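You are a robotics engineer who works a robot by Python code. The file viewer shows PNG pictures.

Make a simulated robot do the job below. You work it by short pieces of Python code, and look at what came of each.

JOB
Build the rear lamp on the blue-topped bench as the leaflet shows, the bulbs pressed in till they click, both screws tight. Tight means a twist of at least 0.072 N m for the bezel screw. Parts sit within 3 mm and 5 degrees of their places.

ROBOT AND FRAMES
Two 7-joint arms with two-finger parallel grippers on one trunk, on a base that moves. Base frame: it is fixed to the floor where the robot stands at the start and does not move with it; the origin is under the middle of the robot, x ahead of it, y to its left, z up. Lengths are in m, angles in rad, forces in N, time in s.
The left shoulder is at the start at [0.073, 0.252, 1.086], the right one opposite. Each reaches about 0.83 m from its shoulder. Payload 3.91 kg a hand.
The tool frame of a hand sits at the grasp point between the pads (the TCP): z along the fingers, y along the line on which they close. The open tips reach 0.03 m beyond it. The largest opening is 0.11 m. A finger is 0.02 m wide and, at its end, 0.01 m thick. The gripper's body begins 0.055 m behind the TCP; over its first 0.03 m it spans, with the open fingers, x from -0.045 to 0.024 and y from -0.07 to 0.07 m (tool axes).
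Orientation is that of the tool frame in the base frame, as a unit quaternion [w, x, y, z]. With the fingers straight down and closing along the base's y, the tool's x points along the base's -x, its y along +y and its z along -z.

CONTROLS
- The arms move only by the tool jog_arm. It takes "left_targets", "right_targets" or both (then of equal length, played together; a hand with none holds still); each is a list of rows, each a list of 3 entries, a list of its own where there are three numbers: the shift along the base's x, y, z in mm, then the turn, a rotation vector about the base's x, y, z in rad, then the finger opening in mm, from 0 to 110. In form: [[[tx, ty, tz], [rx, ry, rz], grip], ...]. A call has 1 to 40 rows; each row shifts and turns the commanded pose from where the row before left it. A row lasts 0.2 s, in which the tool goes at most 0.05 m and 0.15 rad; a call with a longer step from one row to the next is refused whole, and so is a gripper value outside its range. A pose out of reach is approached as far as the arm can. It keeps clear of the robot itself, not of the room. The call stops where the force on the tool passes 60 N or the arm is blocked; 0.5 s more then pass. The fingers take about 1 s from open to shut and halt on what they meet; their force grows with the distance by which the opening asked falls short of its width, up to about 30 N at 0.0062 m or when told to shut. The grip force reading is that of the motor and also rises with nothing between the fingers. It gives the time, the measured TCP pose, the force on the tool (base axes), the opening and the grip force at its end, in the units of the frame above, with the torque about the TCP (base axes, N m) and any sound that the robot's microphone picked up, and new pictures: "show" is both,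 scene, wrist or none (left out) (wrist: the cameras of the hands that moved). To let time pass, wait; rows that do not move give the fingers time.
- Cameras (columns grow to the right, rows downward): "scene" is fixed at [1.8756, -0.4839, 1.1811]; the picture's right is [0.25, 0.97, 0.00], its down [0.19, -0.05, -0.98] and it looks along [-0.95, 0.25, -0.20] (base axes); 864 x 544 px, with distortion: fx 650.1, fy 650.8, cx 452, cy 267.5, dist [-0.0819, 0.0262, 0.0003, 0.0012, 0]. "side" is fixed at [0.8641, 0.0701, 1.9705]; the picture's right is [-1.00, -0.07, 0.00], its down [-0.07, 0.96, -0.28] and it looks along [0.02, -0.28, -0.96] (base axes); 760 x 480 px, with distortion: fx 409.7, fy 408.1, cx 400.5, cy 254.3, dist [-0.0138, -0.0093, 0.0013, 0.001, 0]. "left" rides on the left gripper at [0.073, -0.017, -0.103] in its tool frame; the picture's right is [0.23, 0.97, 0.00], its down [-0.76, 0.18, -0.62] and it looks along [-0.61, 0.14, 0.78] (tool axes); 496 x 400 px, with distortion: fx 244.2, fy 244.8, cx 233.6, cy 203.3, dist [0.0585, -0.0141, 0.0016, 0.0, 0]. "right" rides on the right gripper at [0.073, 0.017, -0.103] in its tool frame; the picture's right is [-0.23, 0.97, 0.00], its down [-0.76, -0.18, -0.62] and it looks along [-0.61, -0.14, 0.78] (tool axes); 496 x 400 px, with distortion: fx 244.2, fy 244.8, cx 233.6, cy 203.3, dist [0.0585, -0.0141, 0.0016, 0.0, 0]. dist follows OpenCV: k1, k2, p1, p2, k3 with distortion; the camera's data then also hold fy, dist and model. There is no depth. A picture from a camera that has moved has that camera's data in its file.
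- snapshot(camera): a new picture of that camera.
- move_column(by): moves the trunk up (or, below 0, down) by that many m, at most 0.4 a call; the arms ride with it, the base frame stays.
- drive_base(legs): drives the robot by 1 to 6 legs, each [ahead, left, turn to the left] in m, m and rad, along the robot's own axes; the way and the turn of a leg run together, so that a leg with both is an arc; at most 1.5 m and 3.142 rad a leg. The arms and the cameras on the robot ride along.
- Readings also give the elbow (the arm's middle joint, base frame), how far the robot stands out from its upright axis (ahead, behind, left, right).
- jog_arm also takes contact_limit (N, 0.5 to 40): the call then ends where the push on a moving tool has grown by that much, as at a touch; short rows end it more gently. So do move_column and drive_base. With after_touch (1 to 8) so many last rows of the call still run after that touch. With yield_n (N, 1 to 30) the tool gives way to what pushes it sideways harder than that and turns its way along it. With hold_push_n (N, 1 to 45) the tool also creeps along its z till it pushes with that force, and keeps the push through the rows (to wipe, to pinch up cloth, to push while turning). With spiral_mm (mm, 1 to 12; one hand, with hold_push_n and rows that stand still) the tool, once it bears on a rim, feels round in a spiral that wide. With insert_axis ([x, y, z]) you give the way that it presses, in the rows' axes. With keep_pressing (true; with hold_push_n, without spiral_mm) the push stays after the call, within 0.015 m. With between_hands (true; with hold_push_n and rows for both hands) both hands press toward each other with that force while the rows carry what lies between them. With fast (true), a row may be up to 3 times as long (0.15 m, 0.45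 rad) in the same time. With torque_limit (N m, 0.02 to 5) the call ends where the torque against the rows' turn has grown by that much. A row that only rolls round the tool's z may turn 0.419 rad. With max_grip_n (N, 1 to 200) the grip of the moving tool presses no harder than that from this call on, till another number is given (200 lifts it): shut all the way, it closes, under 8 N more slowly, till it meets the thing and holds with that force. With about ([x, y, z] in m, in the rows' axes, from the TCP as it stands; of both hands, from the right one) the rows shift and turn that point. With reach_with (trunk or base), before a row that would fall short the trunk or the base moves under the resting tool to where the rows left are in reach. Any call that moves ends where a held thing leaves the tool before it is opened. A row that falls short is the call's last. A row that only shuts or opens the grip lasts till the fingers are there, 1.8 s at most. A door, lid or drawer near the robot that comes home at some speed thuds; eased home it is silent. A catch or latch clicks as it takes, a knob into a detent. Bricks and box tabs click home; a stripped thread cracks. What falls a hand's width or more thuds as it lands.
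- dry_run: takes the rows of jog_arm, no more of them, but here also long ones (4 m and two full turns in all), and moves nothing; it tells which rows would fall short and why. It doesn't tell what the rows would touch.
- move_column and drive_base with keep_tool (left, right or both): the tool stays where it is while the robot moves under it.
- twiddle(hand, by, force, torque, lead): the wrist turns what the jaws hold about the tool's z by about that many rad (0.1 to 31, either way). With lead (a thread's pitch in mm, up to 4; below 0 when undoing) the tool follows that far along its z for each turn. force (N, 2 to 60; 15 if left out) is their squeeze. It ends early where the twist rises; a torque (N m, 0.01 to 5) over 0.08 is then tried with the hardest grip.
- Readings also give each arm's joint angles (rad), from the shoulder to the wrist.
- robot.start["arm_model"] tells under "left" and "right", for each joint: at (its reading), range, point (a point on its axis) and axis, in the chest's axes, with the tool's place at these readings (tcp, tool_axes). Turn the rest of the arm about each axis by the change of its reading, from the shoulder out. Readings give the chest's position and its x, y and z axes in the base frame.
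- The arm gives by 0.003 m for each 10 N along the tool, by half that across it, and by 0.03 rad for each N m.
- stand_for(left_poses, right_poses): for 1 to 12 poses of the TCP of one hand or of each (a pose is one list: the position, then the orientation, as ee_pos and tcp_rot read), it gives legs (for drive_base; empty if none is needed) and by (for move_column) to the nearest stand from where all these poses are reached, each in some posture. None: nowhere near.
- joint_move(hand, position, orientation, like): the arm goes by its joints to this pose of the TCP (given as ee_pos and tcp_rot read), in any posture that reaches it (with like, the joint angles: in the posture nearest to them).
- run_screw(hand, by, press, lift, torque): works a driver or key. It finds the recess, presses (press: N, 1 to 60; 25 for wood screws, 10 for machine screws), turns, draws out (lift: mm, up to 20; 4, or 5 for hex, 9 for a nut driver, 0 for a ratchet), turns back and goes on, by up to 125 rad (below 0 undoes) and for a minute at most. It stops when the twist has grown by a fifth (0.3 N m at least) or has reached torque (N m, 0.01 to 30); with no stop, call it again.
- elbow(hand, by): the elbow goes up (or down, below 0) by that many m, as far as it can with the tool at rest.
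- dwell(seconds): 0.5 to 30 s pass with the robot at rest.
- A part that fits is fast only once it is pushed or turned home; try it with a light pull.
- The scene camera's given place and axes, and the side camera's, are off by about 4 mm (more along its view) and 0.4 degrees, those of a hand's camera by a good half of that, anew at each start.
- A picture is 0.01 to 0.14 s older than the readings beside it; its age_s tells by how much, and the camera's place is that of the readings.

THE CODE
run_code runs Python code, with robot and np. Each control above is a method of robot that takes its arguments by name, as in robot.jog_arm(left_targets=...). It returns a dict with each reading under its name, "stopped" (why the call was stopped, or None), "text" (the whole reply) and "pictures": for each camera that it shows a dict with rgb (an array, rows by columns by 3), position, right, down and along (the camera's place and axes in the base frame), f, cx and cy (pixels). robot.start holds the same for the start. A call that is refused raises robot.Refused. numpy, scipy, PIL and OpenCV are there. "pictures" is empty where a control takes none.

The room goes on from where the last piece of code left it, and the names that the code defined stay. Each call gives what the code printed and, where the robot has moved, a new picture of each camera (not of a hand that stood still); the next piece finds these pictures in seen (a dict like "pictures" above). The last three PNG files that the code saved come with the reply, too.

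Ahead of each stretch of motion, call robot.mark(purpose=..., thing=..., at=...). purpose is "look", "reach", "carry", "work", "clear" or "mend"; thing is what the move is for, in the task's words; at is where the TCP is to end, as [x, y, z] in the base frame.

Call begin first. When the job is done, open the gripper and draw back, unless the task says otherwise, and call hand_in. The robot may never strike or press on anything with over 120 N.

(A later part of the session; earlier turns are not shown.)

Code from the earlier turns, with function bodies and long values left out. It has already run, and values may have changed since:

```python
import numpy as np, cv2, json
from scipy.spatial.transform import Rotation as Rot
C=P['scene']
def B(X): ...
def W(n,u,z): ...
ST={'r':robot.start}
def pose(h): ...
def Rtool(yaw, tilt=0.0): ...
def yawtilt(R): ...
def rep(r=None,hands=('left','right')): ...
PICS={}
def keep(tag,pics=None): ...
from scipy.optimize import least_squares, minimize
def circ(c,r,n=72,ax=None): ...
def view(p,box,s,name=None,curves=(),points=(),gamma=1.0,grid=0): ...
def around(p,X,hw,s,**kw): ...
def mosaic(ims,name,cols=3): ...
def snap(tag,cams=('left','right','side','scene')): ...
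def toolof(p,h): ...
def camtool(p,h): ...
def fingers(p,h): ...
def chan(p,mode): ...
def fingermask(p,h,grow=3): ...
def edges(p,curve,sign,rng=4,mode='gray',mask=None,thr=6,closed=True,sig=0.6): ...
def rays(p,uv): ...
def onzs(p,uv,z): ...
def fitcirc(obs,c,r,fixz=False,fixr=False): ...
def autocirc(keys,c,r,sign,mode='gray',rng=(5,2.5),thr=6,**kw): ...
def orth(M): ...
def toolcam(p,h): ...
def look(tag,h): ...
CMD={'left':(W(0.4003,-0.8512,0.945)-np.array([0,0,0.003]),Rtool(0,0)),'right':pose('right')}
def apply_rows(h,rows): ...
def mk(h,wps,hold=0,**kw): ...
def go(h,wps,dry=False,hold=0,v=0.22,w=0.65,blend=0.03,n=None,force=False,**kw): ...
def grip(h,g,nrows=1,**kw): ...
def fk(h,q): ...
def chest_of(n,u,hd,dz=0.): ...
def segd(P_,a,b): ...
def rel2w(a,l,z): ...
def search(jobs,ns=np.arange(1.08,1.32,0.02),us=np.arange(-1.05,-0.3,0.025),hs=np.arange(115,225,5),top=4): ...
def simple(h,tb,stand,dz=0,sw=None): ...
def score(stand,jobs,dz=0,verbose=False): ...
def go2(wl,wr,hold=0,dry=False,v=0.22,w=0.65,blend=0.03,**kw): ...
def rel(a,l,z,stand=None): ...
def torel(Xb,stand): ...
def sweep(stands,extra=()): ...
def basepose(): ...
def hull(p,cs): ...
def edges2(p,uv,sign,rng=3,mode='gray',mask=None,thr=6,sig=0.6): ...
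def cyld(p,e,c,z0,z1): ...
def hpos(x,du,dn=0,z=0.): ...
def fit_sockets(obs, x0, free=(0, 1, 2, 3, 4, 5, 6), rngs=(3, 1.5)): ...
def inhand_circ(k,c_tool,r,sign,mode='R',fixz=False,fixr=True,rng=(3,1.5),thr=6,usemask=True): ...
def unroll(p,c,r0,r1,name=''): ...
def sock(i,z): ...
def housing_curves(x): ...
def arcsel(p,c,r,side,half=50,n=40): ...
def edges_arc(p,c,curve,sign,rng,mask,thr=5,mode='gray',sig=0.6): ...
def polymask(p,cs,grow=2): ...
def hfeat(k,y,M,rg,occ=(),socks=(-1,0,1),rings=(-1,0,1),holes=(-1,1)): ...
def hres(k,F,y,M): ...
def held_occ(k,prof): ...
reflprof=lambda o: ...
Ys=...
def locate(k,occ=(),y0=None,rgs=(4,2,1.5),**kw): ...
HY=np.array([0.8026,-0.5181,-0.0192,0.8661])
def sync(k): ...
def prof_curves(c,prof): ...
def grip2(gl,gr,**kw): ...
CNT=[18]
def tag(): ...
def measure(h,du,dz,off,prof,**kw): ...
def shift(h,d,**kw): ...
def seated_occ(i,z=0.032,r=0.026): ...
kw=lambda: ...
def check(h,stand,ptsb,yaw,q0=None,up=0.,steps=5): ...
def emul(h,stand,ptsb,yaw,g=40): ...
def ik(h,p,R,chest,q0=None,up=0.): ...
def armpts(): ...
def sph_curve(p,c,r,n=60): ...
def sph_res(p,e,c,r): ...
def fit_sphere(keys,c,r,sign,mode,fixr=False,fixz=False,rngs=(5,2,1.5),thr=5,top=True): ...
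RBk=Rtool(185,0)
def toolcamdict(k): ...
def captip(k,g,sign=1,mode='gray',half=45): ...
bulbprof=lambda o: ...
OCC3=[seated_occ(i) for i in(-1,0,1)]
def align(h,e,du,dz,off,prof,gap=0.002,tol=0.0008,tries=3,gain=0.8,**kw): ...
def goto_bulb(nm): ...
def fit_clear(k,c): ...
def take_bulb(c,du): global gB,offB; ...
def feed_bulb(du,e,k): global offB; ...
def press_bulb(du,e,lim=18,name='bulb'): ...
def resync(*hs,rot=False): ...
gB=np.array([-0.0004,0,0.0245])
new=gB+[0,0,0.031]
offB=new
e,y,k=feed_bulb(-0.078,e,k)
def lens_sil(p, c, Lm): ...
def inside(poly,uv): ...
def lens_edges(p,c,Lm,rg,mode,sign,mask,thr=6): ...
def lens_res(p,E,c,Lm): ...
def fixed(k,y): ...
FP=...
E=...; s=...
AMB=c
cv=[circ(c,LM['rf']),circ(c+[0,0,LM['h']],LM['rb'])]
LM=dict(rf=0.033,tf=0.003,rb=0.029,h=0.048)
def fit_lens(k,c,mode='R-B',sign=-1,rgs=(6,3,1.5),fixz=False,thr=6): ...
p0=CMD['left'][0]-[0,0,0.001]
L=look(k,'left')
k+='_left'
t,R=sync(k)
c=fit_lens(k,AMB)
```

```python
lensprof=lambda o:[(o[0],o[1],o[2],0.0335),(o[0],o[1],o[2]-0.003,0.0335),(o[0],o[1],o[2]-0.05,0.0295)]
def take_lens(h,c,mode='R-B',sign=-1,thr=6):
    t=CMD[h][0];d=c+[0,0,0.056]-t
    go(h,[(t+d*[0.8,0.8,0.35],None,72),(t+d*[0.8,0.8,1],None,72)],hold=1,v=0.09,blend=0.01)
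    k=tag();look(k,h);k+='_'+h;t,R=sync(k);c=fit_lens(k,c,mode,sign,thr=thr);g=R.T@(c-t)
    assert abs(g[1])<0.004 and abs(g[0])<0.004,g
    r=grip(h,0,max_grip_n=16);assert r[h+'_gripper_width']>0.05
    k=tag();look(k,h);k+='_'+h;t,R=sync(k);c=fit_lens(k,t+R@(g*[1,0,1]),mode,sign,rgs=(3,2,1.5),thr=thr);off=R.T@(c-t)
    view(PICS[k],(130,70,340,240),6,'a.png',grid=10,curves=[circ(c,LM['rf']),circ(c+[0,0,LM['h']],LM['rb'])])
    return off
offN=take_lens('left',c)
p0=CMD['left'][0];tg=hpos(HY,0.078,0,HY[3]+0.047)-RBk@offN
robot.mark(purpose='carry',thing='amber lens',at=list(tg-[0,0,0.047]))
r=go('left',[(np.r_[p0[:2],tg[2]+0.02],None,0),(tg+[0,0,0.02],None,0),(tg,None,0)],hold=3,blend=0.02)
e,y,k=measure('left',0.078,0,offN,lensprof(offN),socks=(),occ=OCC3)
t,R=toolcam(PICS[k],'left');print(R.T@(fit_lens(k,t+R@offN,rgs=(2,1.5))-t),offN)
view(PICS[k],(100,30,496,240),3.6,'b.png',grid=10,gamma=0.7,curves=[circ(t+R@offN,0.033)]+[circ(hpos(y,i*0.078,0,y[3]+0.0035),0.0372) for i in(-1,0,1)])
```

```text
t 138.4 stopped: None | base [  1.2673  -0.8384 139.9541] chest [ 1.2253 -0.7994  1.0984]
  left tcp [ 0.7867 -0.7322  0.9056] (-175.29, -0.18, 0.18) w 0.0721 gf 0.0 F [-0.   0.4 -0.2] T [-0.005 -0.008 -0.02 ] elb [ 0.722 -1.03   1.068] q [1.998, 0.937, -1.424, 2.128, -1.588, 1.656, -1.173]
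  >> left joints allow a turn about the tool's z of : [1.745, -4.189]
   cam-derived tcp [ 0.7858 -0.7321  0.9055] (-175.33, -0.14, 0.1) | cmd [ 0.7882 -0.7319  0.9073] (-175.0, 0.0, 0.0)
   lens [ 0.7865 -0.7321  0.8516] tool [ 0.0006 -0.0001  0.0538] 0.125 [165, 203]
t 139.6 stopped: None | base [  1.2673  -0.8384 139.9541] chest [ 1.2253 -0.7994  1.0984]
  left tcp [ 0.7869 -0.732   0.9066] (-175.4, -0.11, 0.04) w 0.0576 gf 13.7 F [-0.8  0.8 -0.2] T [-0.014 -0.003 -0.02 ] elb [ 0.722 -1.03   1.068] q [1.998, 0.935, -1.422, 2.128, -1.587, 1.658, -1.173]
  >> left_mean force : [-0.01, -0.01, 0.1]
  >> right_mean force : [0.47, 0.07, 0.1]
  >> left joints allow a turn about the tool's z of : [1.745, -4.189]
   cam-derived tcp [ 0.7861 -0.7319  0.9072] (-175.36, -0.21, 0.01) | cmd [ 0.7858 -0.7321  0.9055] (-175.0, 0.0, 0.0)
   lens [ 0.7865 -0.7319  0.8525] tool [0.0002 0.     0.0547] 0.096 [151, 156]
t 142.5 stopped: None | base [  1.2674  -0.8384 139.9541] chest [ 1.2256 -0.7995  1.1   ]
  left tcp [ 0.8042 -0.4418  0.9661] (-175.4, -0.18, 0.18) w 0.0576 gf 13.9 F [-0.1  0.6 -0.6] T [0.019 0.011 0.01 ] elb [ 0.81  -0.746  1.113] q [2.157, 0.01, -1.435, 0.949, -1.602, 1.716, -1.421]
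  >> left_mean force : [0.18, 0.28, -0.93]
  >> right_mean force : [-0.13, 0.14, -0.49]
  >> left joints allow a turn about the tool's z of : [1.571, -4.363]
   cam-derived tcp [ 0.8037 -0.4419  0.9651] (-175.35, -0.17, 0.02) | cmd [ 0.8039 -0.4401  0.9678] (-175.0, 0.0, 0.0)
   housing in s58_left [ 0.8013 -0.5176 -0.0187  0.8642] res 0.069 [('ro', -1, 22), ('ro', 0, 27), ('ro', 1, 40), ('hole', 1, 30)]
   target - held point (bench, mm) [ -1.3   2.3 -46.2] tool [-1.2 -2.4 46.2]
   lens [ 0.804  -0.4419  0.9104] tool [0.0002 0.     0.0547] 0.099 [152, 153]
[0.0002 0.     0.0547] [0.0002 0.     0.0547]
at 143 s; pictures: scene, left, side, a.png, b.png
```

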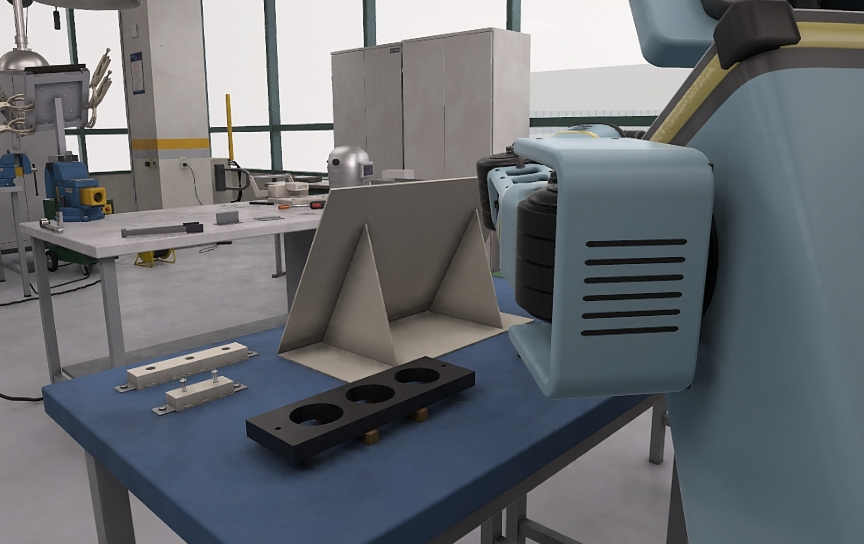

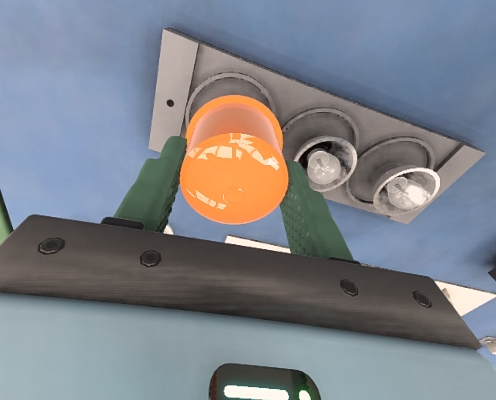

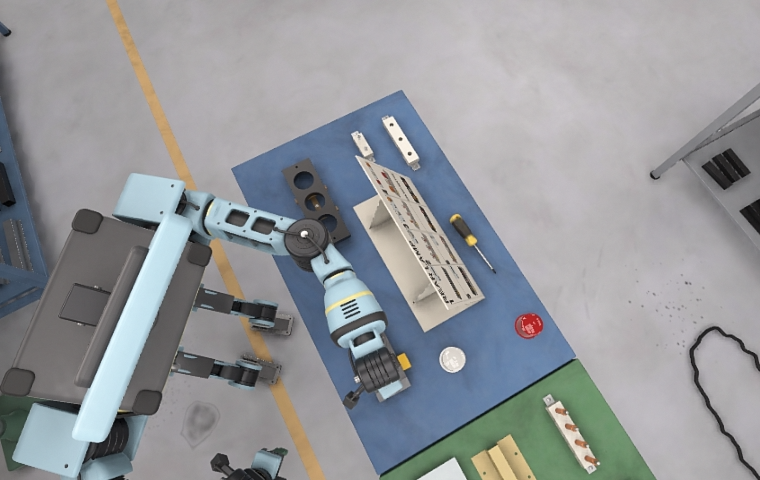

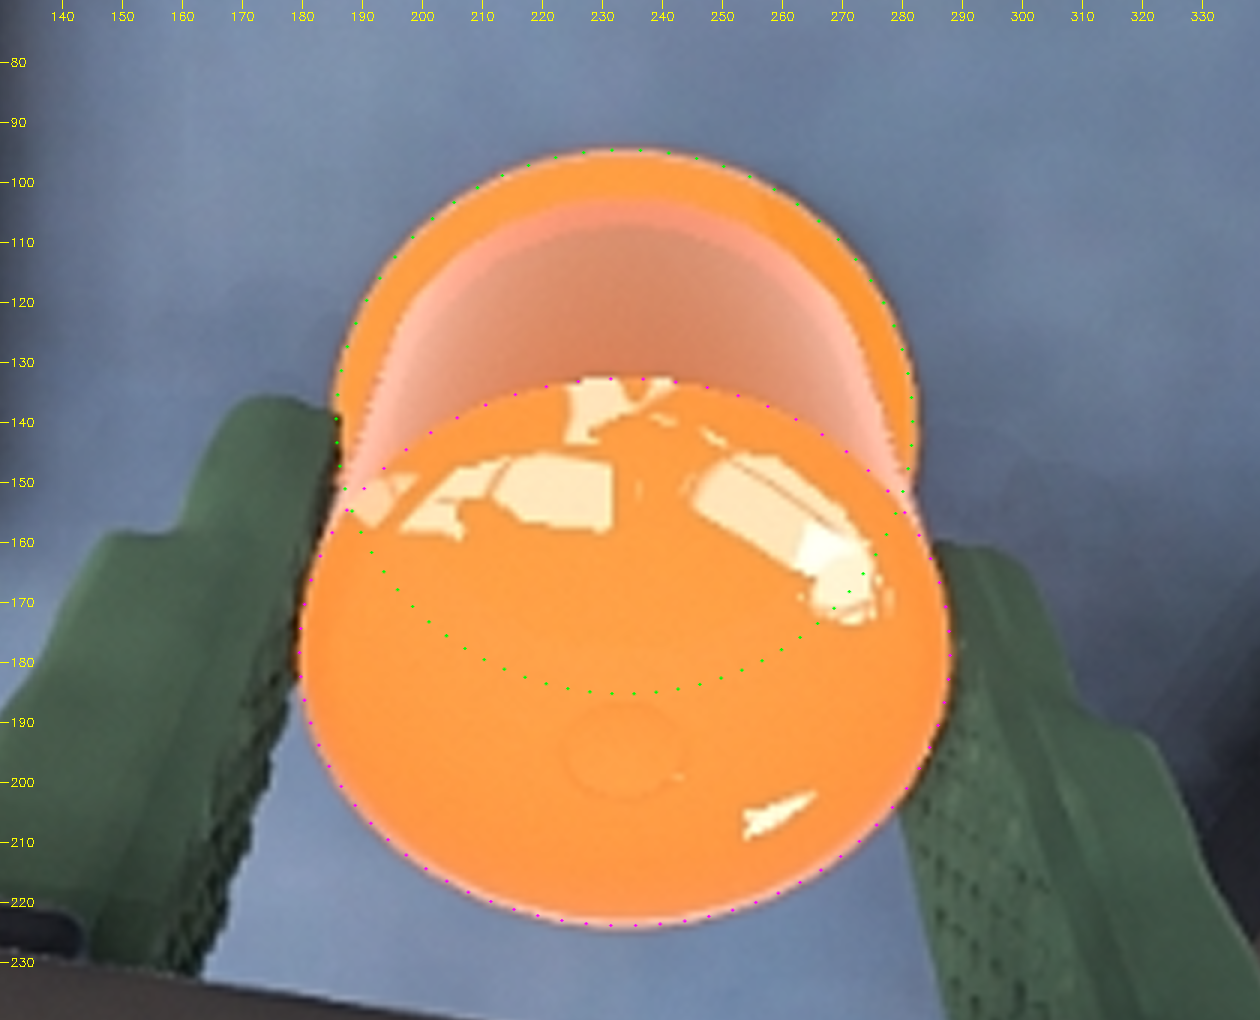

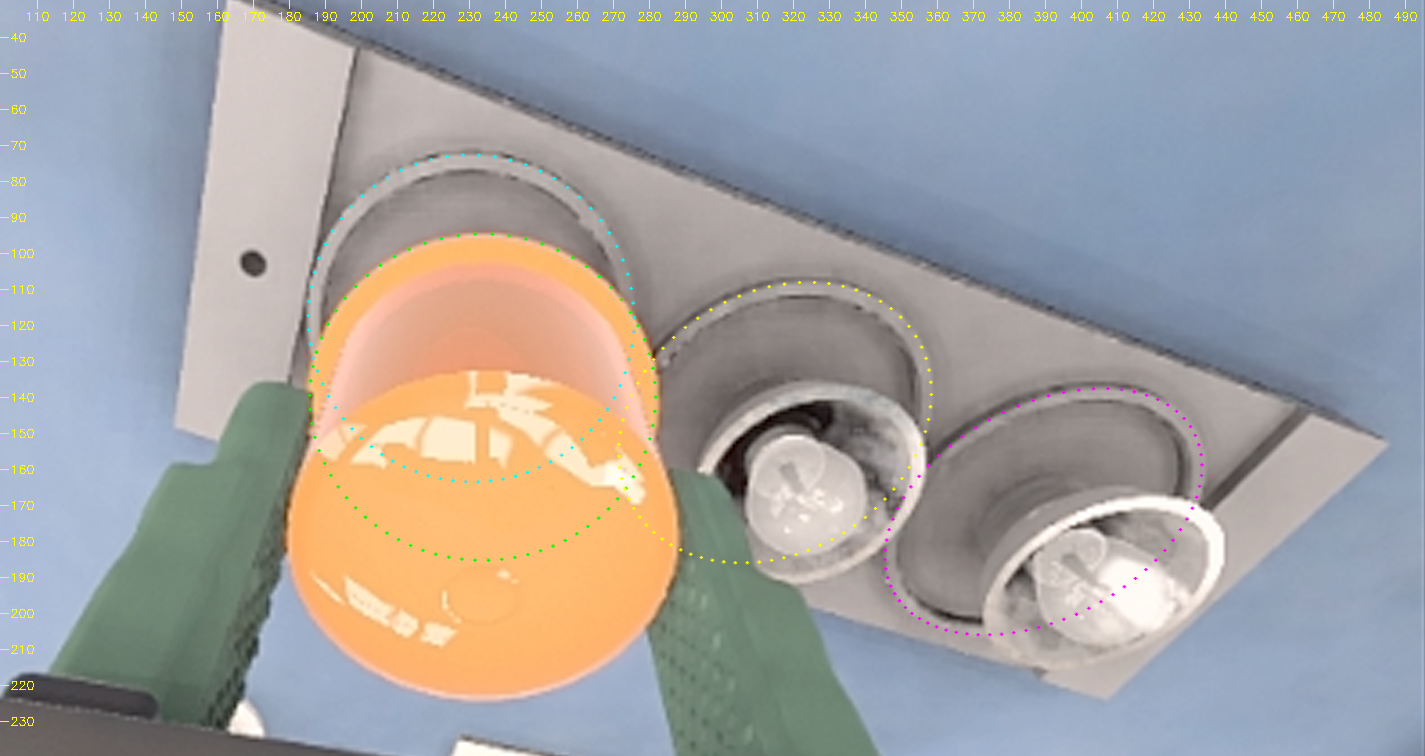

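```python
def set_lens(h,du,e,off,occ):
    kw=dict(socks=(),occ=occ)
    if np.hypot(e[0],e[1])>0.0012:
        shift(h,np.array([e[0]*.7,e[1]*.7,e[2]+0.036]),hold=1,n=3)
        e,y,k=measure(h,du,0,off,lensprof(off),**dict(kw))
    assert np.hypot(e[0],e[1])<0.002
    p0=CMD[h][0]
    r=go(h,[(p0+[e[0]*.6,e[1]*.6,-0.003],None,0),(p0+[e[0]*.6,e[1]*.6,e[2]+0.0065],None,0)],n=6,hold=1,contact_limit=5)
    e,y,k=measure(h,du,0,off,lensprof(off),**dict(kw))
    if r['stopped']: return e,y,k
    if np.hypot(e[0],e[1])>0.0012:
        shift(h,np.array([e[0]*.7,e[1]*.7,-0.001]),hold=1,n=2)
        e,y,k=measure(h,du,0,off,lensprof(off),**dict(kw))
    p0=CMD[h][0]
    r=go(h,[(p0+[e[0]*.6,e[1]*.6,-0.001],None,0),(p0+[e[0]*.6,e[1]*.6,e[2]-0.003],None,0)],n=6,hold=1,contact_limit=6)
    e,y,k=measure(h,du,0,off,lensprof(off),**dict(kw))
    t,R=toolcam(PICS[k],h)
    view(PICS[k],(150,70,320,200),8,'b.png',grid=10,gamma=0.7,curves=[circ(t+R@off,0.033),circ(hpos(y,du,0,y[3]+0.0035),0.0372)])
    return e,y,k
e,y,k=set_lens('left',0.078,e,offN,OCC3)
t,R=toolcam(PICS[k],'left');print(R.T@(fit_lens(k,t+R@offN,rgs=(2,1.5))-t),offN)
```

```text
t 143.4 stopped: None | base [  1.2673  -0.8384 139.9541] chest [ 1.2255 -0.7995  1.1   ]
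  left tcp [ 0.802  -0.4372  0.9564] (-175.29, -0.22, 0.07) w 0.0576 gf 13.7 F [ 0.1  0.7 -0.1] T [-0.014 -0.003 -0.03 ] elb [ 0.817 -0.742  1.11 ] q [2.143, -0.005, -1.443, 0.918, -1.611, 1.698, -1.435]
  >> left joints allow a turn about the tool's z of : [1.571, -4.363]
   cam-derived tcp [ 0.8024 -0.4382  0.9544] (-175.33, -0.26, 0.01) | cmd [ 0.8028 -0.4403  0.9549] (-175.0, 0.0, 0.0)
   housing in s59_left [ 0.8013 -0.5185 -0.019   0.8639] res 0.07 [('ro', -1, 21), ('ro', 0, 30), ('ro', 1, 40), ('hole', 1, 30)]
   target - held point (bench, mm) [ -0.   -2.4 -35.8] tool [-0.4  2.4 35.8]
Traceback (most recent call last):
  File "code61", line 21, in <module>
    e,y,k=set_lens('left',0.078,e,offN,OCC3)
          ~~~~~~~~^^^^^^^^^^^^^^^^^^^^^^^^^^
  File "code61", line 7, in set_lens
    assert np.hypot(e[0],e[1])<0.002
           ^^^^^^^^^^^^^^^^^^^^^^^^^
AssertionError
at 143 s; pictures: scene, left, side
```

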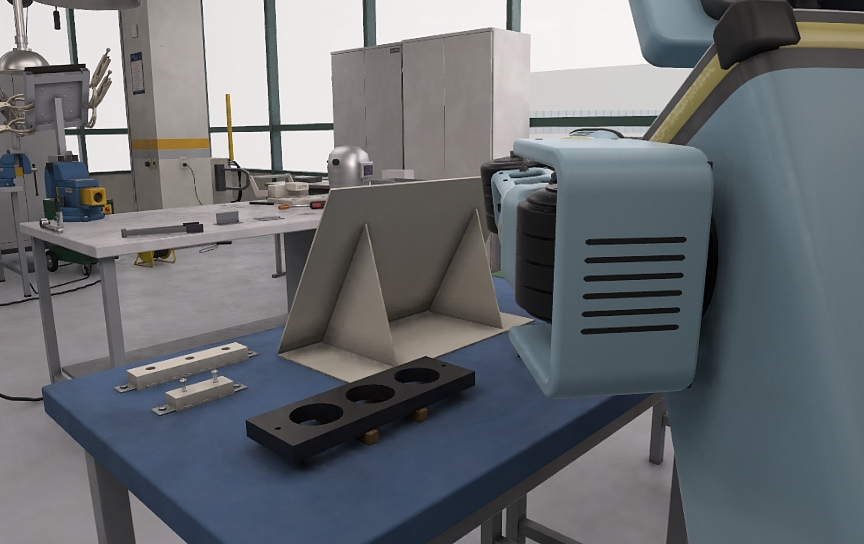

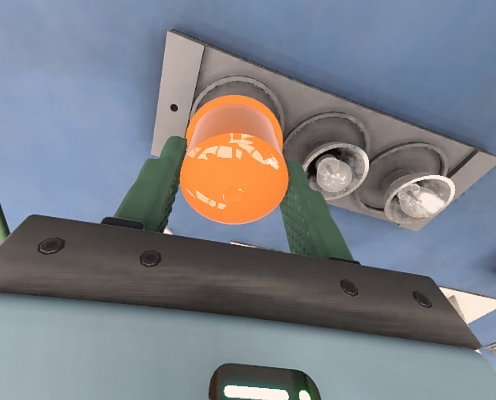

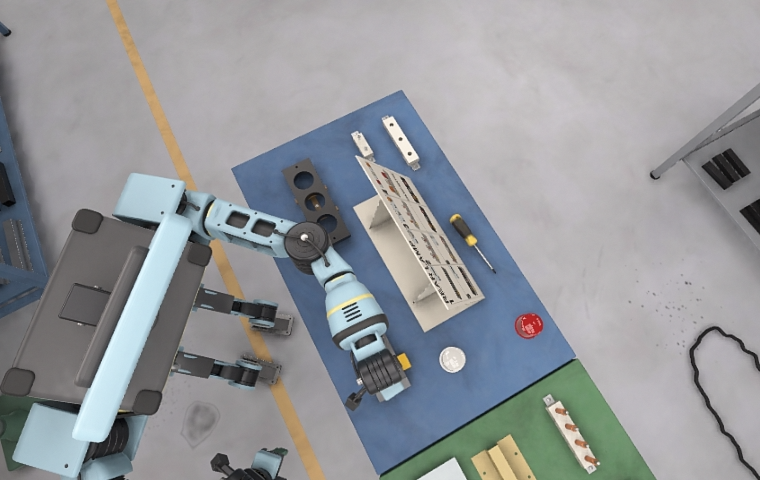

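```python
def set_lens(h,du,e,off,occ,g0=0.5):
    kw=dict(socks=(),occ=occ)
    assert np.hypot(e[0],e[1])<0.004
    p0=CMD[h][0];ex_,ey_=e[0]*g0,e[1]*g0
    r=go(h,[(p0+[ex_,ey_,min(-0.001,e[2]+0.035)],None,0),(p0+[ex_,ey_,e[2]+0.0065],None,0)],n=7,hold=2,contact_limit=5,blend=0.002)
    e,y,k=measure(h,du,0,off,lensprof(off),**dict(kw))
    if r['stopped']: return e,y,k
    if np.hypot(e[0],e[1])>0.0015:
        shift(h,np.array([e[0]*.6,e[1]*.6,-0.001]),hold=2,n=2)
        e,y,k=measure(h,du,0,off,lensprof(off),**dict(kw))
    p0=CMD[h][0]
    r=go(h,[(p0+[e[0]*.6,e[1]*.6,-0.001],None,0),(p0+[e[0]*.6,e[1]*.6,e[2]-0.003],None,0)],n=6,hold=1,contact_limit=6,blend=0.001)
    e,y,k=measure(h,du,0,off,lensprof(off),**dict(kw))
    t,R=toolcam(PICS[k],h)
    view(PICS[k],(150,70,320,200),8,'b.png',grid=10,gamma=0.7,curves=[circ(t+R@off,0.033),circ(hpos(y,du,0,y[3]+0.0035),0.0372)])
    return e,y,k
k='s59_left';y=np.array([0.8013,-0.5185,-0.019,0.8639]);t,R=sync(k);e=hpos(y,0.078,0,y[3])-(t+R@offN)
e,y,k=set_lens('left',0.078,e,offN,OCC3,g0=0.75)
t,R=toolcam(PICS[k],'left');print(R.T@(fit_lens(k,t+R@offN,rgs=(2,1.5))-t),offN)
```

```text
t 145.4 stopped: None | base [  1.2673  -0.8384 139.9541] chest [ 1.2256 -0.7995  1.1   ]
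  left tcp [ 0.8023 -0.4379  0.9283] (-175.4, -0.33, 0.11) w 0.0576 gf 13.3 F [ 0.6  0.3 -0.8] T [0.014 0.003 0.02 ] elb [ 0.812 -0.747  1.094] q [2.1, 0.007, -1.464, 0.944, -1.632, 1.656, -1.426]
  >> left_mean force : [0.24, -0.09, -0.31]
  >> right_mean force : [-0.24, -0.43, -0.27]
  >> left joints allow a turn about the tool's z of : [1.571, -4.363]
   cam-derived tcp [ 0.8024 -0.439   0.9283] (-175.29, -0.18, -0.01) | cmd [ 0.8023 -0.4399  0.9251] (-175.0, 0.0, 0.0)
   housing in s60_left [ 0.8011 -0.5182 -0.018   0.8663] res 0.068 [('ro', -1, 20), ('ro', 0, 31), ('ro', 1, 40), ('hole', 1, 30)]
   target - held point (bench, mm) [-0.3 -1.2 -7.3] tool [-0.4  1.2  7.3]
t 147.4 stopped: stopped in row 7 (left hand): the force on the tool changed by as much as was asked; the commanded pose now lies on the row's line, as far along as the tool got | base [  1.2673  -0.8384 139.9541] chest [ 1.2257 -0.7995  1.0999]
  left tcp [ 0.803  -0.4398  0.9198] (-175.4, -0.11, 0.04) w 0.0576 gf 13.2 F [-0.2 -0.2 -0.2] T [-0.014 -0.003 -0.01 ] elb [ 0.811 -0.746  1.089] q [2.089, 0.012, -1.47, 0.955, -1.637, 1.646, -1.421]
  >> left joints allow a turn about the tool's z of : [1.571, -4.363]
  >> stopped in row 7 (left hand) : the force on the tool changed by as much as was asked; the commanded pose now lies on the row's line, as far along as the tool got
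   cam-derived tcp [ 0.8035 -0.44    0.9204] (-175.48, -0.15, -0.0) | cmd [ 0.8035 -0.44    0.9204] (-175.0, 0.0, 0.0)
   housing in s61_left [ 0.8019 -0.5182 -0.0198  0.8657] res 0.061 [('ro', -1, 21), ('ro', 0, 30), ('ro', 1, 40), ('hole', 1, 30)]
   target - held point (bench, mm) [-0.4 -0.2 -0.1] tool [-0.4  0.2  0.1]
   lens [ 0.8036 -0.4401  0.8654] tool [-0.0001  0.0001  0.055 ] 0.166 [151, 155]
[-0.0001  0.0001  0.055 ] [0.0002 0.     0.0547]
at 147 s; pictures: scene, left, side, b.png
```

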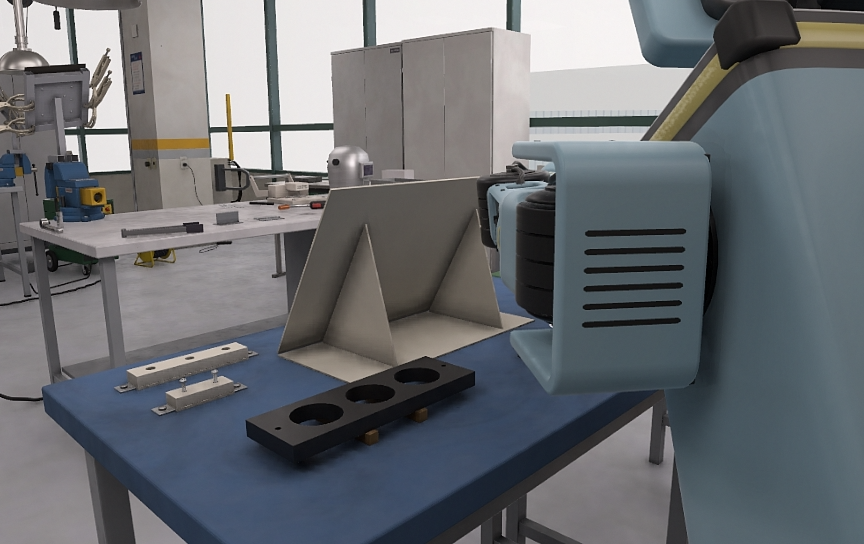

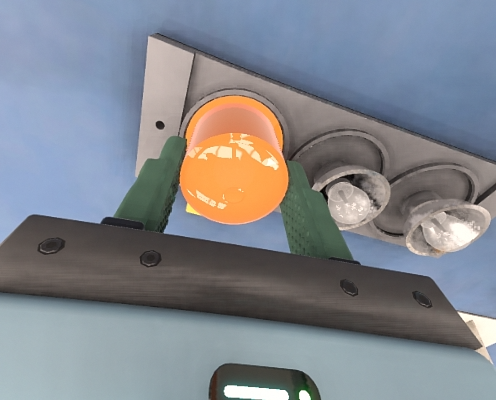

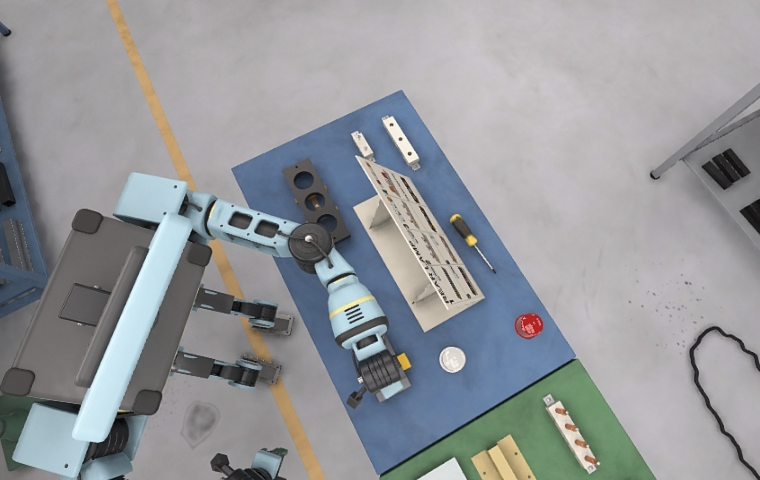

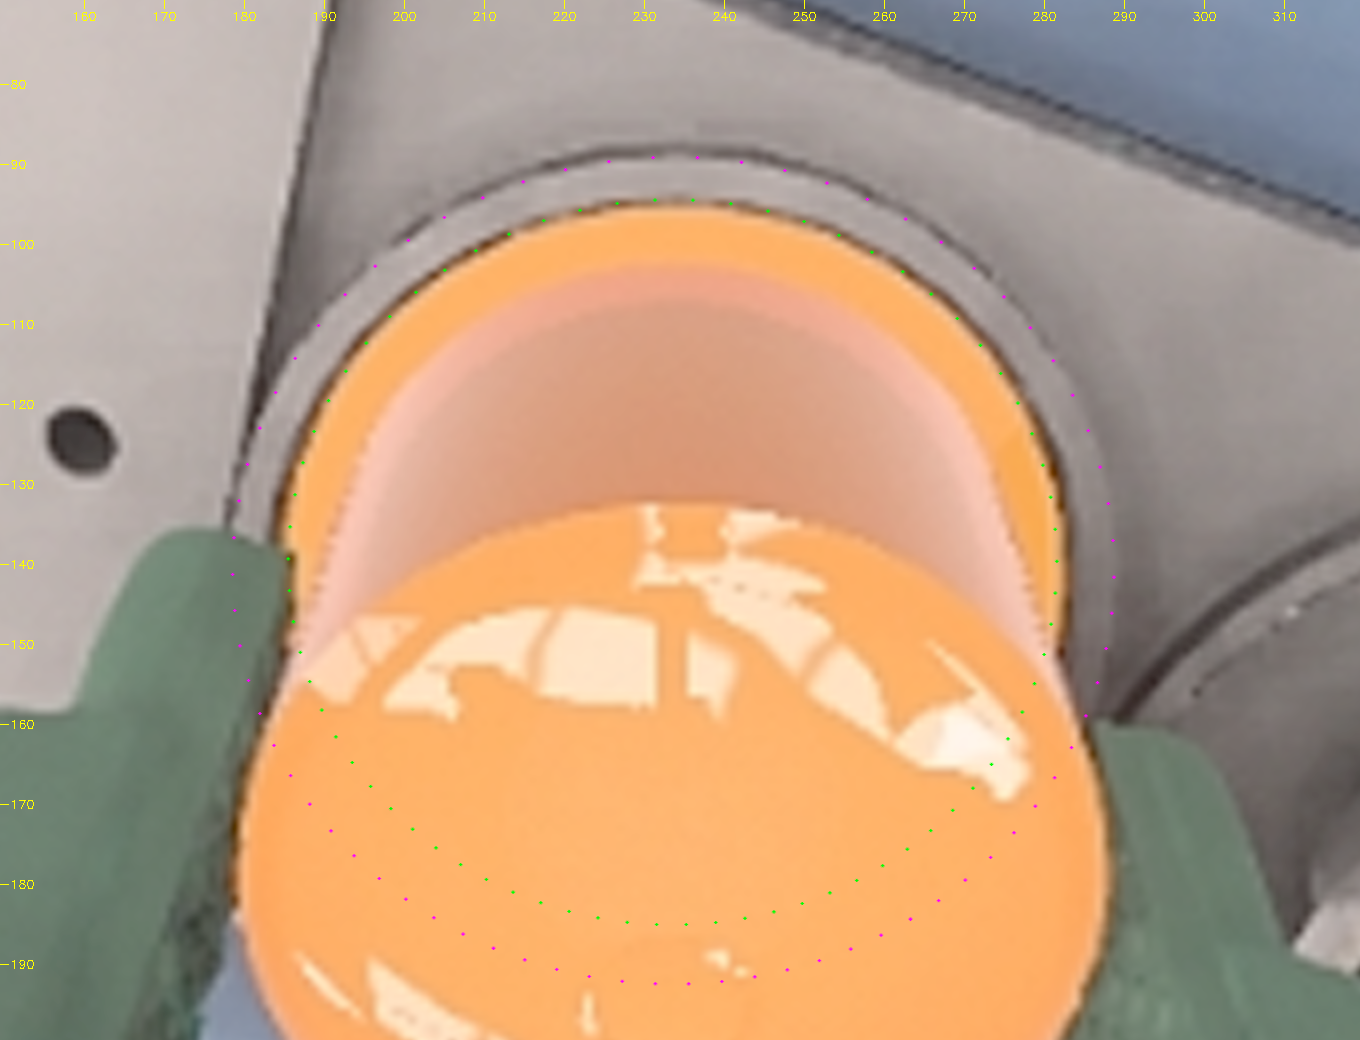

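```python
robot.mark(purpose='clear',thing='amber lens',at=list(rel(0.38,0.33,0.99)))
r=grip('left',68)
p0=CMD['left'][0]
r=go('left',[(p0+[0,0,0.06],None,68),(W(0.80,-0.62,0.99),None,85),(rel(0.375,0.33,0.99),Rtool(140+25,0),104)],blend=0.025)
L=look('s62','left');CNT[0]=62
ST3=(1.125,-0.545,185)
legs=sweep([ST3],armpts())
RED=W(0.421,-0.357,0.852);CLR=W(0.635,-0.385,0.852)
for k_ in('s1_left','s21_right'):
    cc=fit_lens(k_,RED,'R-B',-1,rgs=(10,5,2),fixz=True)
cc=fit_lens('s11_left',CLR,'R-B',-1,rgs=(10,5,2),fixz=True,thr=3);cc=fit_lens('s21_right',CLR,'R-B',-1,rgs=(14,5,2),fixz=True,thr=3)
for pth_,yaw in[([(0.72,-0.33,0.99),(0.635,-0.385,0.96),(0.635,-0.385,0.908),(0.66,-0.385,0.99),(0.80,-0.42,0.99),(0.803,-0.518,0.98),(0.803,-0.518,0.92)],180),([(0.803,-0.518,0.99),(0.76,-0.37,0.99),(0.42,-0.357,0.97),(0.42,-0.357,0.908),(0.42,-0.357,0.99),(0.76,-0.37,0.99),(0.80,-0.596,0.98),(0.80,-0.596,0.92)],175)]:
    o=check('right',ST3,pth_,yaw,ST['r']['right_joint angles']);print('err',o[:,3].max().round(4),'clear',o[:,4].min().round(3),o[o[:,4].argmin(),:3],'D',o[:,5].min().round(3),o[:,5].max().round(3),'q4',o[:,6].min().round(2),o[:,6].max().round(2),'q6',o[:,7].max().round(2),'q7',o[:,8].min().round(2),o[:,8].max().round(2))
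    pl,Rl=CMD['left'];rr=emul('right',ST3,pth_,yaw,72);print(robot.dry_run(right_targets=rr)['text'])
```

```text
t 147.9 stopped: None | base [  1.2673  -0.8384 139.9541] chest [ 1.2256 -0.7995  1.1   ]
  left tcp [ 0.8031 -0.4399  0.9197] (-175.4, -0.11, 0.04) w 0.0686 gf 0.0 F [-0.2 -0.8 -0.4] T [ 0.036  0.001 -0.03 ] elb [ 0.811 -0.746  1.089] q [2.089, 0.012, -1.47, 0.955, -1.637, 1.646, -1.421]
  >> left_mean force : [-0.35, 0.05, 0.4]
  >> right_mean force : [0.62, 0.09, -0.08]
  >> left joints allow a turn about the tool's z of : [1.571, -4.363]
t 151.3 stopped: None | base [  1.2673  -0.8384 139.9541] chest [ 1.2246 -0.7998  1.0983]
  left tcp [ 0.7689 -0.8502  0.9873] (164.51, -0.24, -0.08) w 0.1043 gf 0.1 F [ 0.1  0.4 -0.8] T [ 0.003 -0.014  0.   ] elb [ 0.76  -1.148  1.1  ] q [2.145, 1.307, -1.288, 2.276, -1.346, 1.808, -1.716]
  >> left joints allow a turn about the tool's z of : [1.222, -4.712]
   cam-derived tcp [ 0.7685 -0.8505  0.9881] (164.43, -0.31, 0.11) | cmd [ 0.7679 -0.8497  0.99  ] (165.0, 0.0, 0.0)
legs [[ 0.23  -0.243  0.786]] len [0.33] 
 body-bench [0.113 0.078 0.01  0.    0.095 0.441 0.476] 
 arm-leaflet [0.157 0.153 0.172 0.284 0.173 0.176 0.312 0.459]
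   lens [ 0.4059 -0.3604  0.852 ] tool [-0.0321  0.3444  0.238 ] 0.203 [83, 71]
   lens [ 0.4093 -0.3603  0.852 ] tool [-0.1329 -0.0125  0.0839] 0.14 [60, 0]
   lens [ 0.6325 -0.3835  0.852 ] tool [-0.1839 -0.1877  0.143 ] 0.119 [77, 0]
   lens [ 0.6333 -0.3817  0.852 ] tool [0.0911 0.0087 0.0841] 0.107 [31, 59]
err 0.0 clear 0.017 [ 0.635 -0.385  0.96 ] D 0.275 0.409 q4 1.95 2.45 q6 1.68 q7 -1.9 -1.15
every row is in reach
err 0.0 clear 0.037 [ 0.624  -0.3648  0.99  ] D 0.293 0.619 q4 0.73 2.38 q6 1.71 q7 -2.58 -1.04
every row is in reach
at 151 s; pictures: scene, left, side
```

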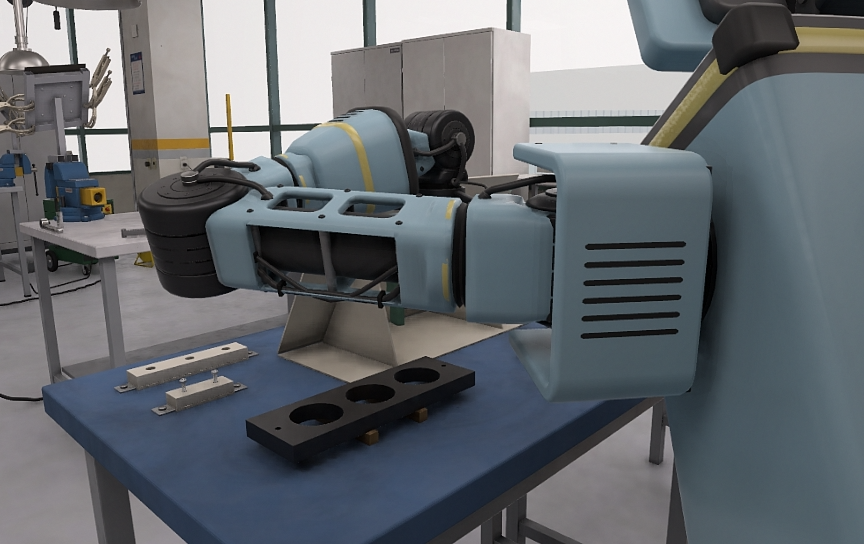

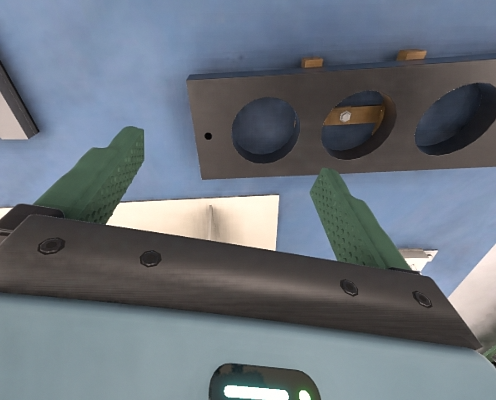

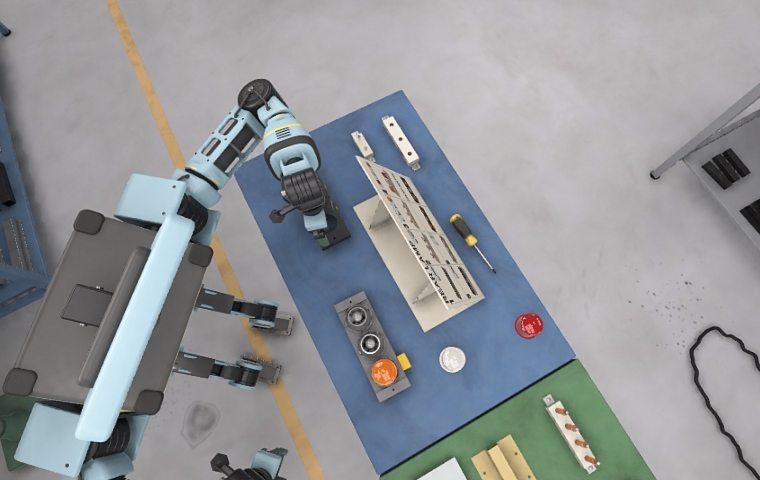

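```python
RED=W(0.408,-0.360,0.852);CLR=W(0.633,-0.383,0.852)
ST3=(1.12,-0.552,185)
legs=sweep([ST3],armpts())
robot.mark(purpose='reach',thing='clear lens',at=list(CLR+[0,0,0.056]))
Rold={h:CMD[h][1] for h in CMD};hb=basepose()[2]
r=robot.drive_base(legs=legs);rep(r)
def after_drive(hb):
    d=Rot.from_euler('z',basepose()[2]-hb,degrees=True).as_matrix()
    resync(rot=True)
    for h in CMD: print(h,'measured',yawtilt(CMD[h][1]),'carried',yawtilt(d@Rold[h]))
after_drive(hb)
Rp=look('s63','right');CNT[0]=63
c=fit_lens('s63_right',CLR,'R-B',-1,rgs=(8,4,2),thr=3)
view(Rp,(100,0,496,260),3.6,'a.png',grid=10,curves=[circ(c,LM['rf']),circ(c+[0,0,LM['h']],LM['rb'])])
```

```text
legs [[ 0.233 -0.235  0.786]] len [0.33] 
 body-bench [0.108 0.073 0.005 0.    0.09  0.441 0.471] 
 arm-leaflet [0.155 0.151 0.172 0.284 0.165 0.169 0.304 0.451]
t 154.3 stopped: None | base [  1.1246  -0.5427 183.5668] chest [ 1.0669 -0.5494  1.0981]
  left tcp [ 0.7724 -0.9018  0.9871] (-151.67, -0.3, 0.17) w 0.1043 gf 0.0 F [ 0.4  0.8 -0.5] T [-0.002 -0.022  0.01 ] elb [ 0.973 -1.123  1.101] q [2.143, 1.307, -1.288, 2.278, -1.347, 1.806, -1.714]
  right tcp [ 0.6822 -0.3145  0.993 ] (178.84, 0.14, 0.08) w 0.072 gf 0.1 F [-0.  -0.8  0. ] T [ 0.05  -0.033  0.02 ] elb [ 0.812 -0.046  1.102] q [2.14, 1.004, -1.293, 2.128, -1.393, 1.819, -1.906]
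left measured (-151.68, -0.34, 0.12) carried (-151.39, 0.0, 0.0)
right measured (178.76, 0.04, 0.11) carried (178.49, 0.04, 0.05)
   cam-derived tcp [ 0.6812 -0.3156  0.9936] (178.76, 0.04, 0.11) | cmd [ 0.6812 -0.3156  0.9936] (178.76, 0.04, 0.11)
   lens [ 0.6337 -0.3829  0.8563] tool [-0.046   0.0681  0.1375] 0.081 [115, 66]
at 154 s; pictures: scene, right, left, side, a.png
```

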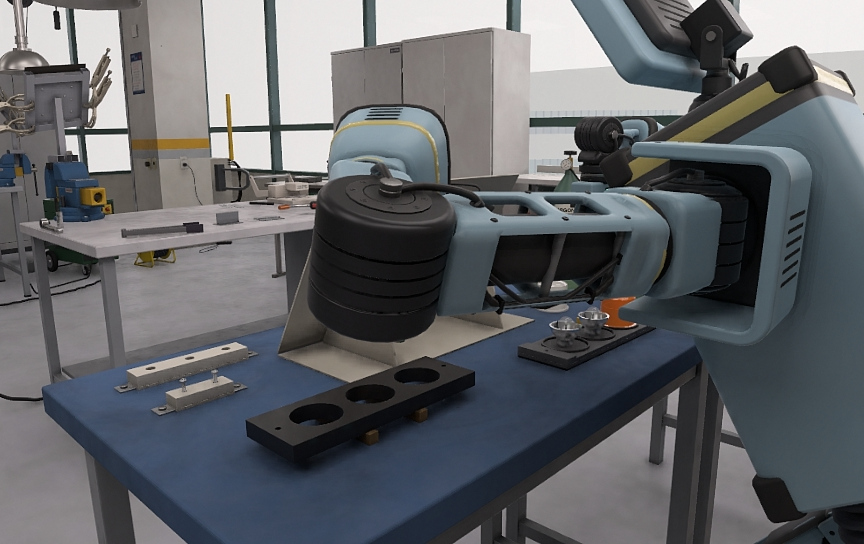

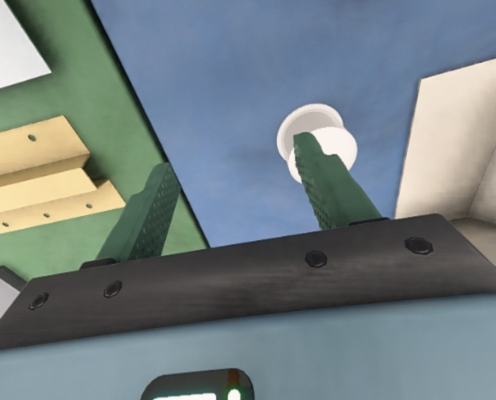

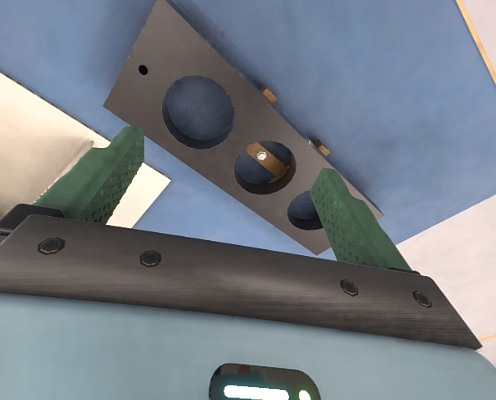

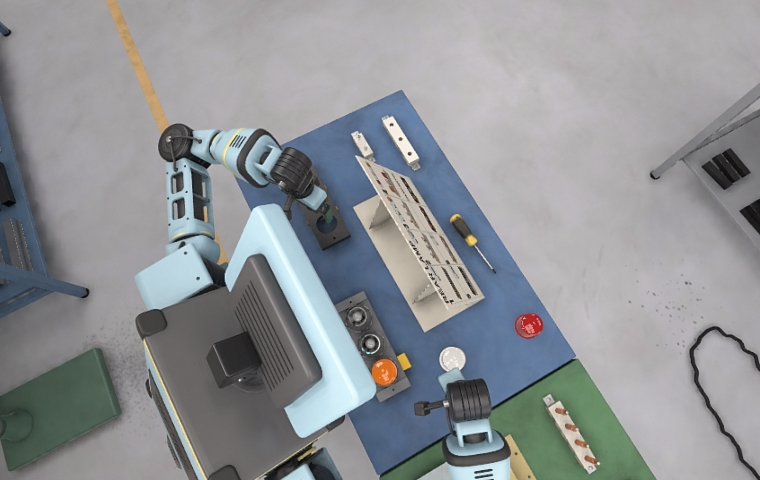

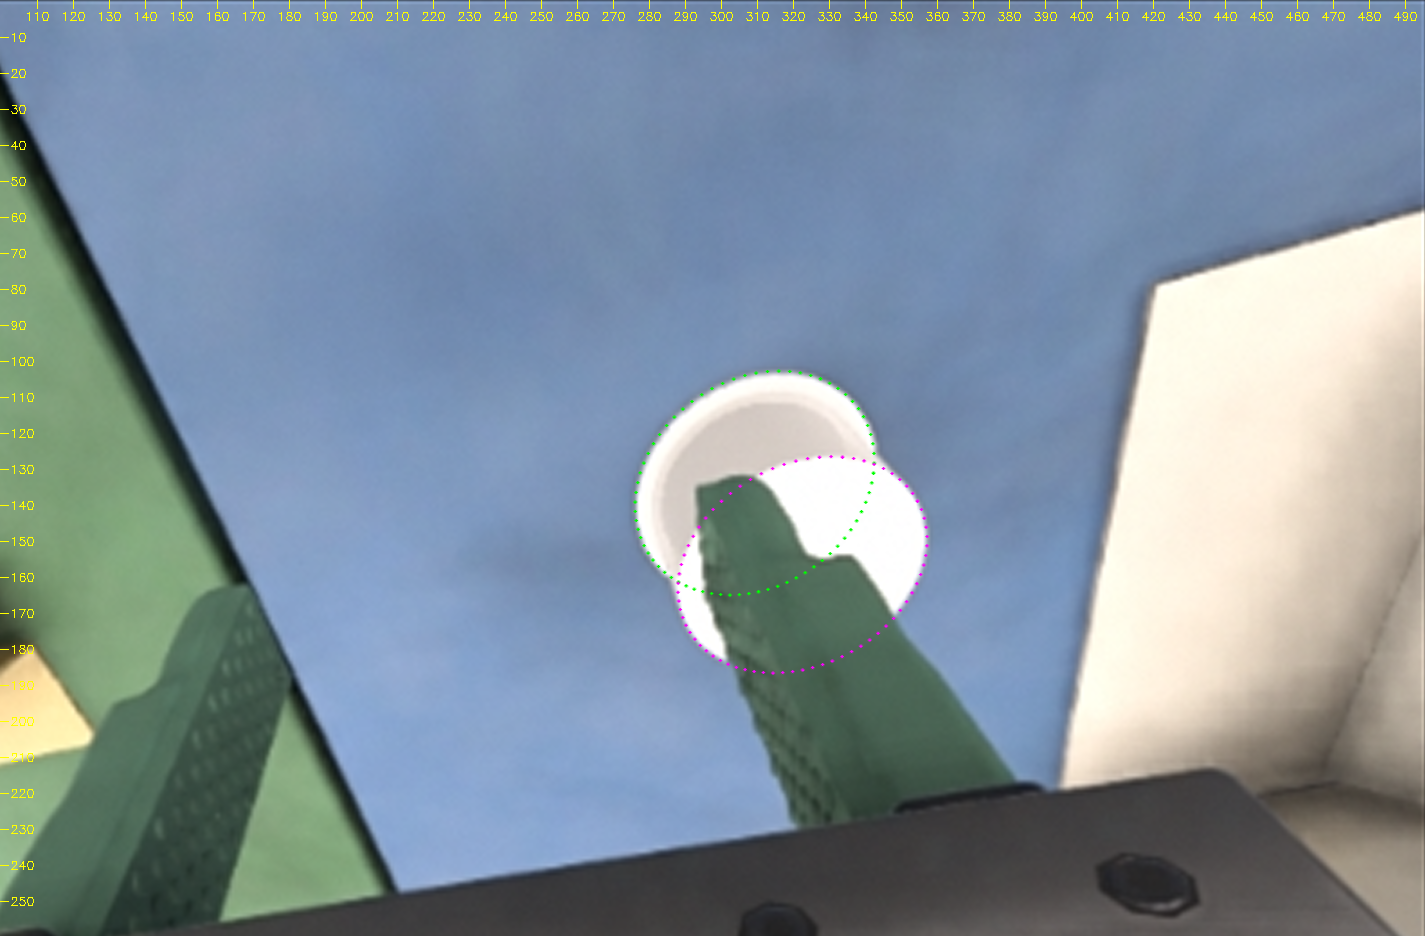

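```python
def fit_lens(k,c,mode='R-B',sign=-1,rgs=(6,3,1.5),fixz=False,thr=6,wz=700):
    p=PICS[k];h=k.split('_')[1];m=fingermask(p,h);c=np.array(c);z0=c[2];dr=0.
    for rg in rgs:
        E=lens_edges(p,c,LM,rg,mode,sign,m,thr)
        s=least_squares(lambda x:np.r_[lens_res(p,E,x[:3],LM)-x[3]*1000*BLOOM,(x[2]-z0)*(1e5 if fixz else wz),x[3]*1000],np.r_[c,dr],loss='soft_l1',f_scale=0.3,x_scale=1e-3);c=s.x[:3];dr=s.x[3]
    t,R=toolcam(p,h);print('   lens',B(c),'tool',R.T@(c-t),round(float(np.median(np.abs(s.fun))),3),[len(x) for x in E],'bloom',round(dr*1000*BLOOM,2));return c
BLOOM=1
c=fit_lens('s63_right',CLR,rgs=(8,4,2),thr=3,fixz=True)
RR=Rtool(180,0)
r=go('right',[(c+[0,0,0.118],RR,72),(c+[0,0,0.095],None,72)],hold=2,v=0.16,blend=0.015)
k=tag();Rp=look(k,'right');k+='_right';t,R=sync(k)
c=fit_lens(k,c,thr=3,fixz=True)
assert np.linalg.norm((c-CLR)[:2])<0.006
offN=take_lens('right',c,thr=3)
print(offN)
```

```text
lens [ 0.6314 -0.3839  0.852 ] tool [-0.0483  0.0691  0.1418] 0.06 [114, 66] bloom 0.72
t 155.7 stopped: None | base [  1.1244  -0.5425 183.5668] chest [ 1.067  -0.5494  1.0981]
  right tcp [ 0.6332 -0.3835  0.9474] (-179.97, -0.17, -0.19) w 0.072 gf 0.0 F [-0.3  0.3 -0.1] T [ 0.014  0.003 -0.02 ] elb [ 0.759 -0.11   1.082] q [2.059, 0.763, -1.36, 1.937, -1.536, 1.752, -1.904]
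  >> left_mean force : [0.43, -0.14, -0.09]
  >> right_mean force : [-0.34, -0.29, -0.03]
  >> right joints allow a turn about the tool's z of : [4.887, -1.047]
   cam-derived tcp [ 0.6329 -0.3843  0.9468] (-179.8, -0.22, -0.16) | cmd [ 0.6314 -0.3839  0.947 ] (180.0, 0.0, -0.0)
   lens [ 0.6327 -0.3836  0.852 ] tool [-0.0006 -0.0004  0.0948] 0.068 [140, 159] bloom 0.61
t 156.9 stopped: None | base [  1.1244  -0.5425 183.5668] chest [ 1.0667 -0.5504  1.0989]
  right tcp [ 0.6338 -0.3836  0.9062] (-179.97, -0.17, -0.19) w 0.072 gf 0.1 F [ 0.5 -0.3 -0.1] T [ 0.037 -0.036 -0.03 ] elb [ 0.762 -0.105  1.066] q [1.998, 0.773, -1.412, 1.95, -1.609, 1.681, -1.909]
  >> right joints allow a turn about the tool's z of : [4.887, -1.047]
   cam-derived tcp [ 0.6327 -0.3823  0.9064] (-179.87, -0.33, -0.23) | cmd [ 0.6327 -0.3837  0.908 ] (180.0, 0.0, -0.0)
   lens [ 0.6323 -0.3817  0.8518] tool [-0.0006 -0.0004  0.0547] 0.048 [164, 196] bloom 0.5
t 157.8 stopped: None | base [  1.1244  -0.5425 183.5668] chest [ 1.0668 -0.5505  1.0989]
  right tcp [ 0.6338 -0.3836  0.9062] (-179.97, -0.17, -0.19) w 0.0566 gf 11.1 F [-0.3 -0.3  0.4] T [ 0.022 -0.002  0.01 ] elb [ 0.762 -0.105  1.066] q [1.997, 0.773, -1.412, 1.95, -1.609, 1.681, -1.909]
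  >> left_mean force : [0.05, 0.1, 0.1]
  >> right_mean force : [-0.08, -0.24, 0.22]
  >> right joints allow a turn about the tool's z of : [4.887, -1.047]
   cam-derived tcp [ 0.6327 -0.3822  0.9064] (-179.88, -0.31, -0.22) | cmd [ 0.6327 -0.3823  0.9064] (180.0, 0.0, -0.0)
   lens [ 0.6324 -0.3816  0.8517] tool [-0.0006 -0.0005  0.0547] 0.04 [148, 125] bloom 0.51
[-0.0006 -0.0005  0.0547]
at 158 s; pictures: scene, right, side, a.png
```

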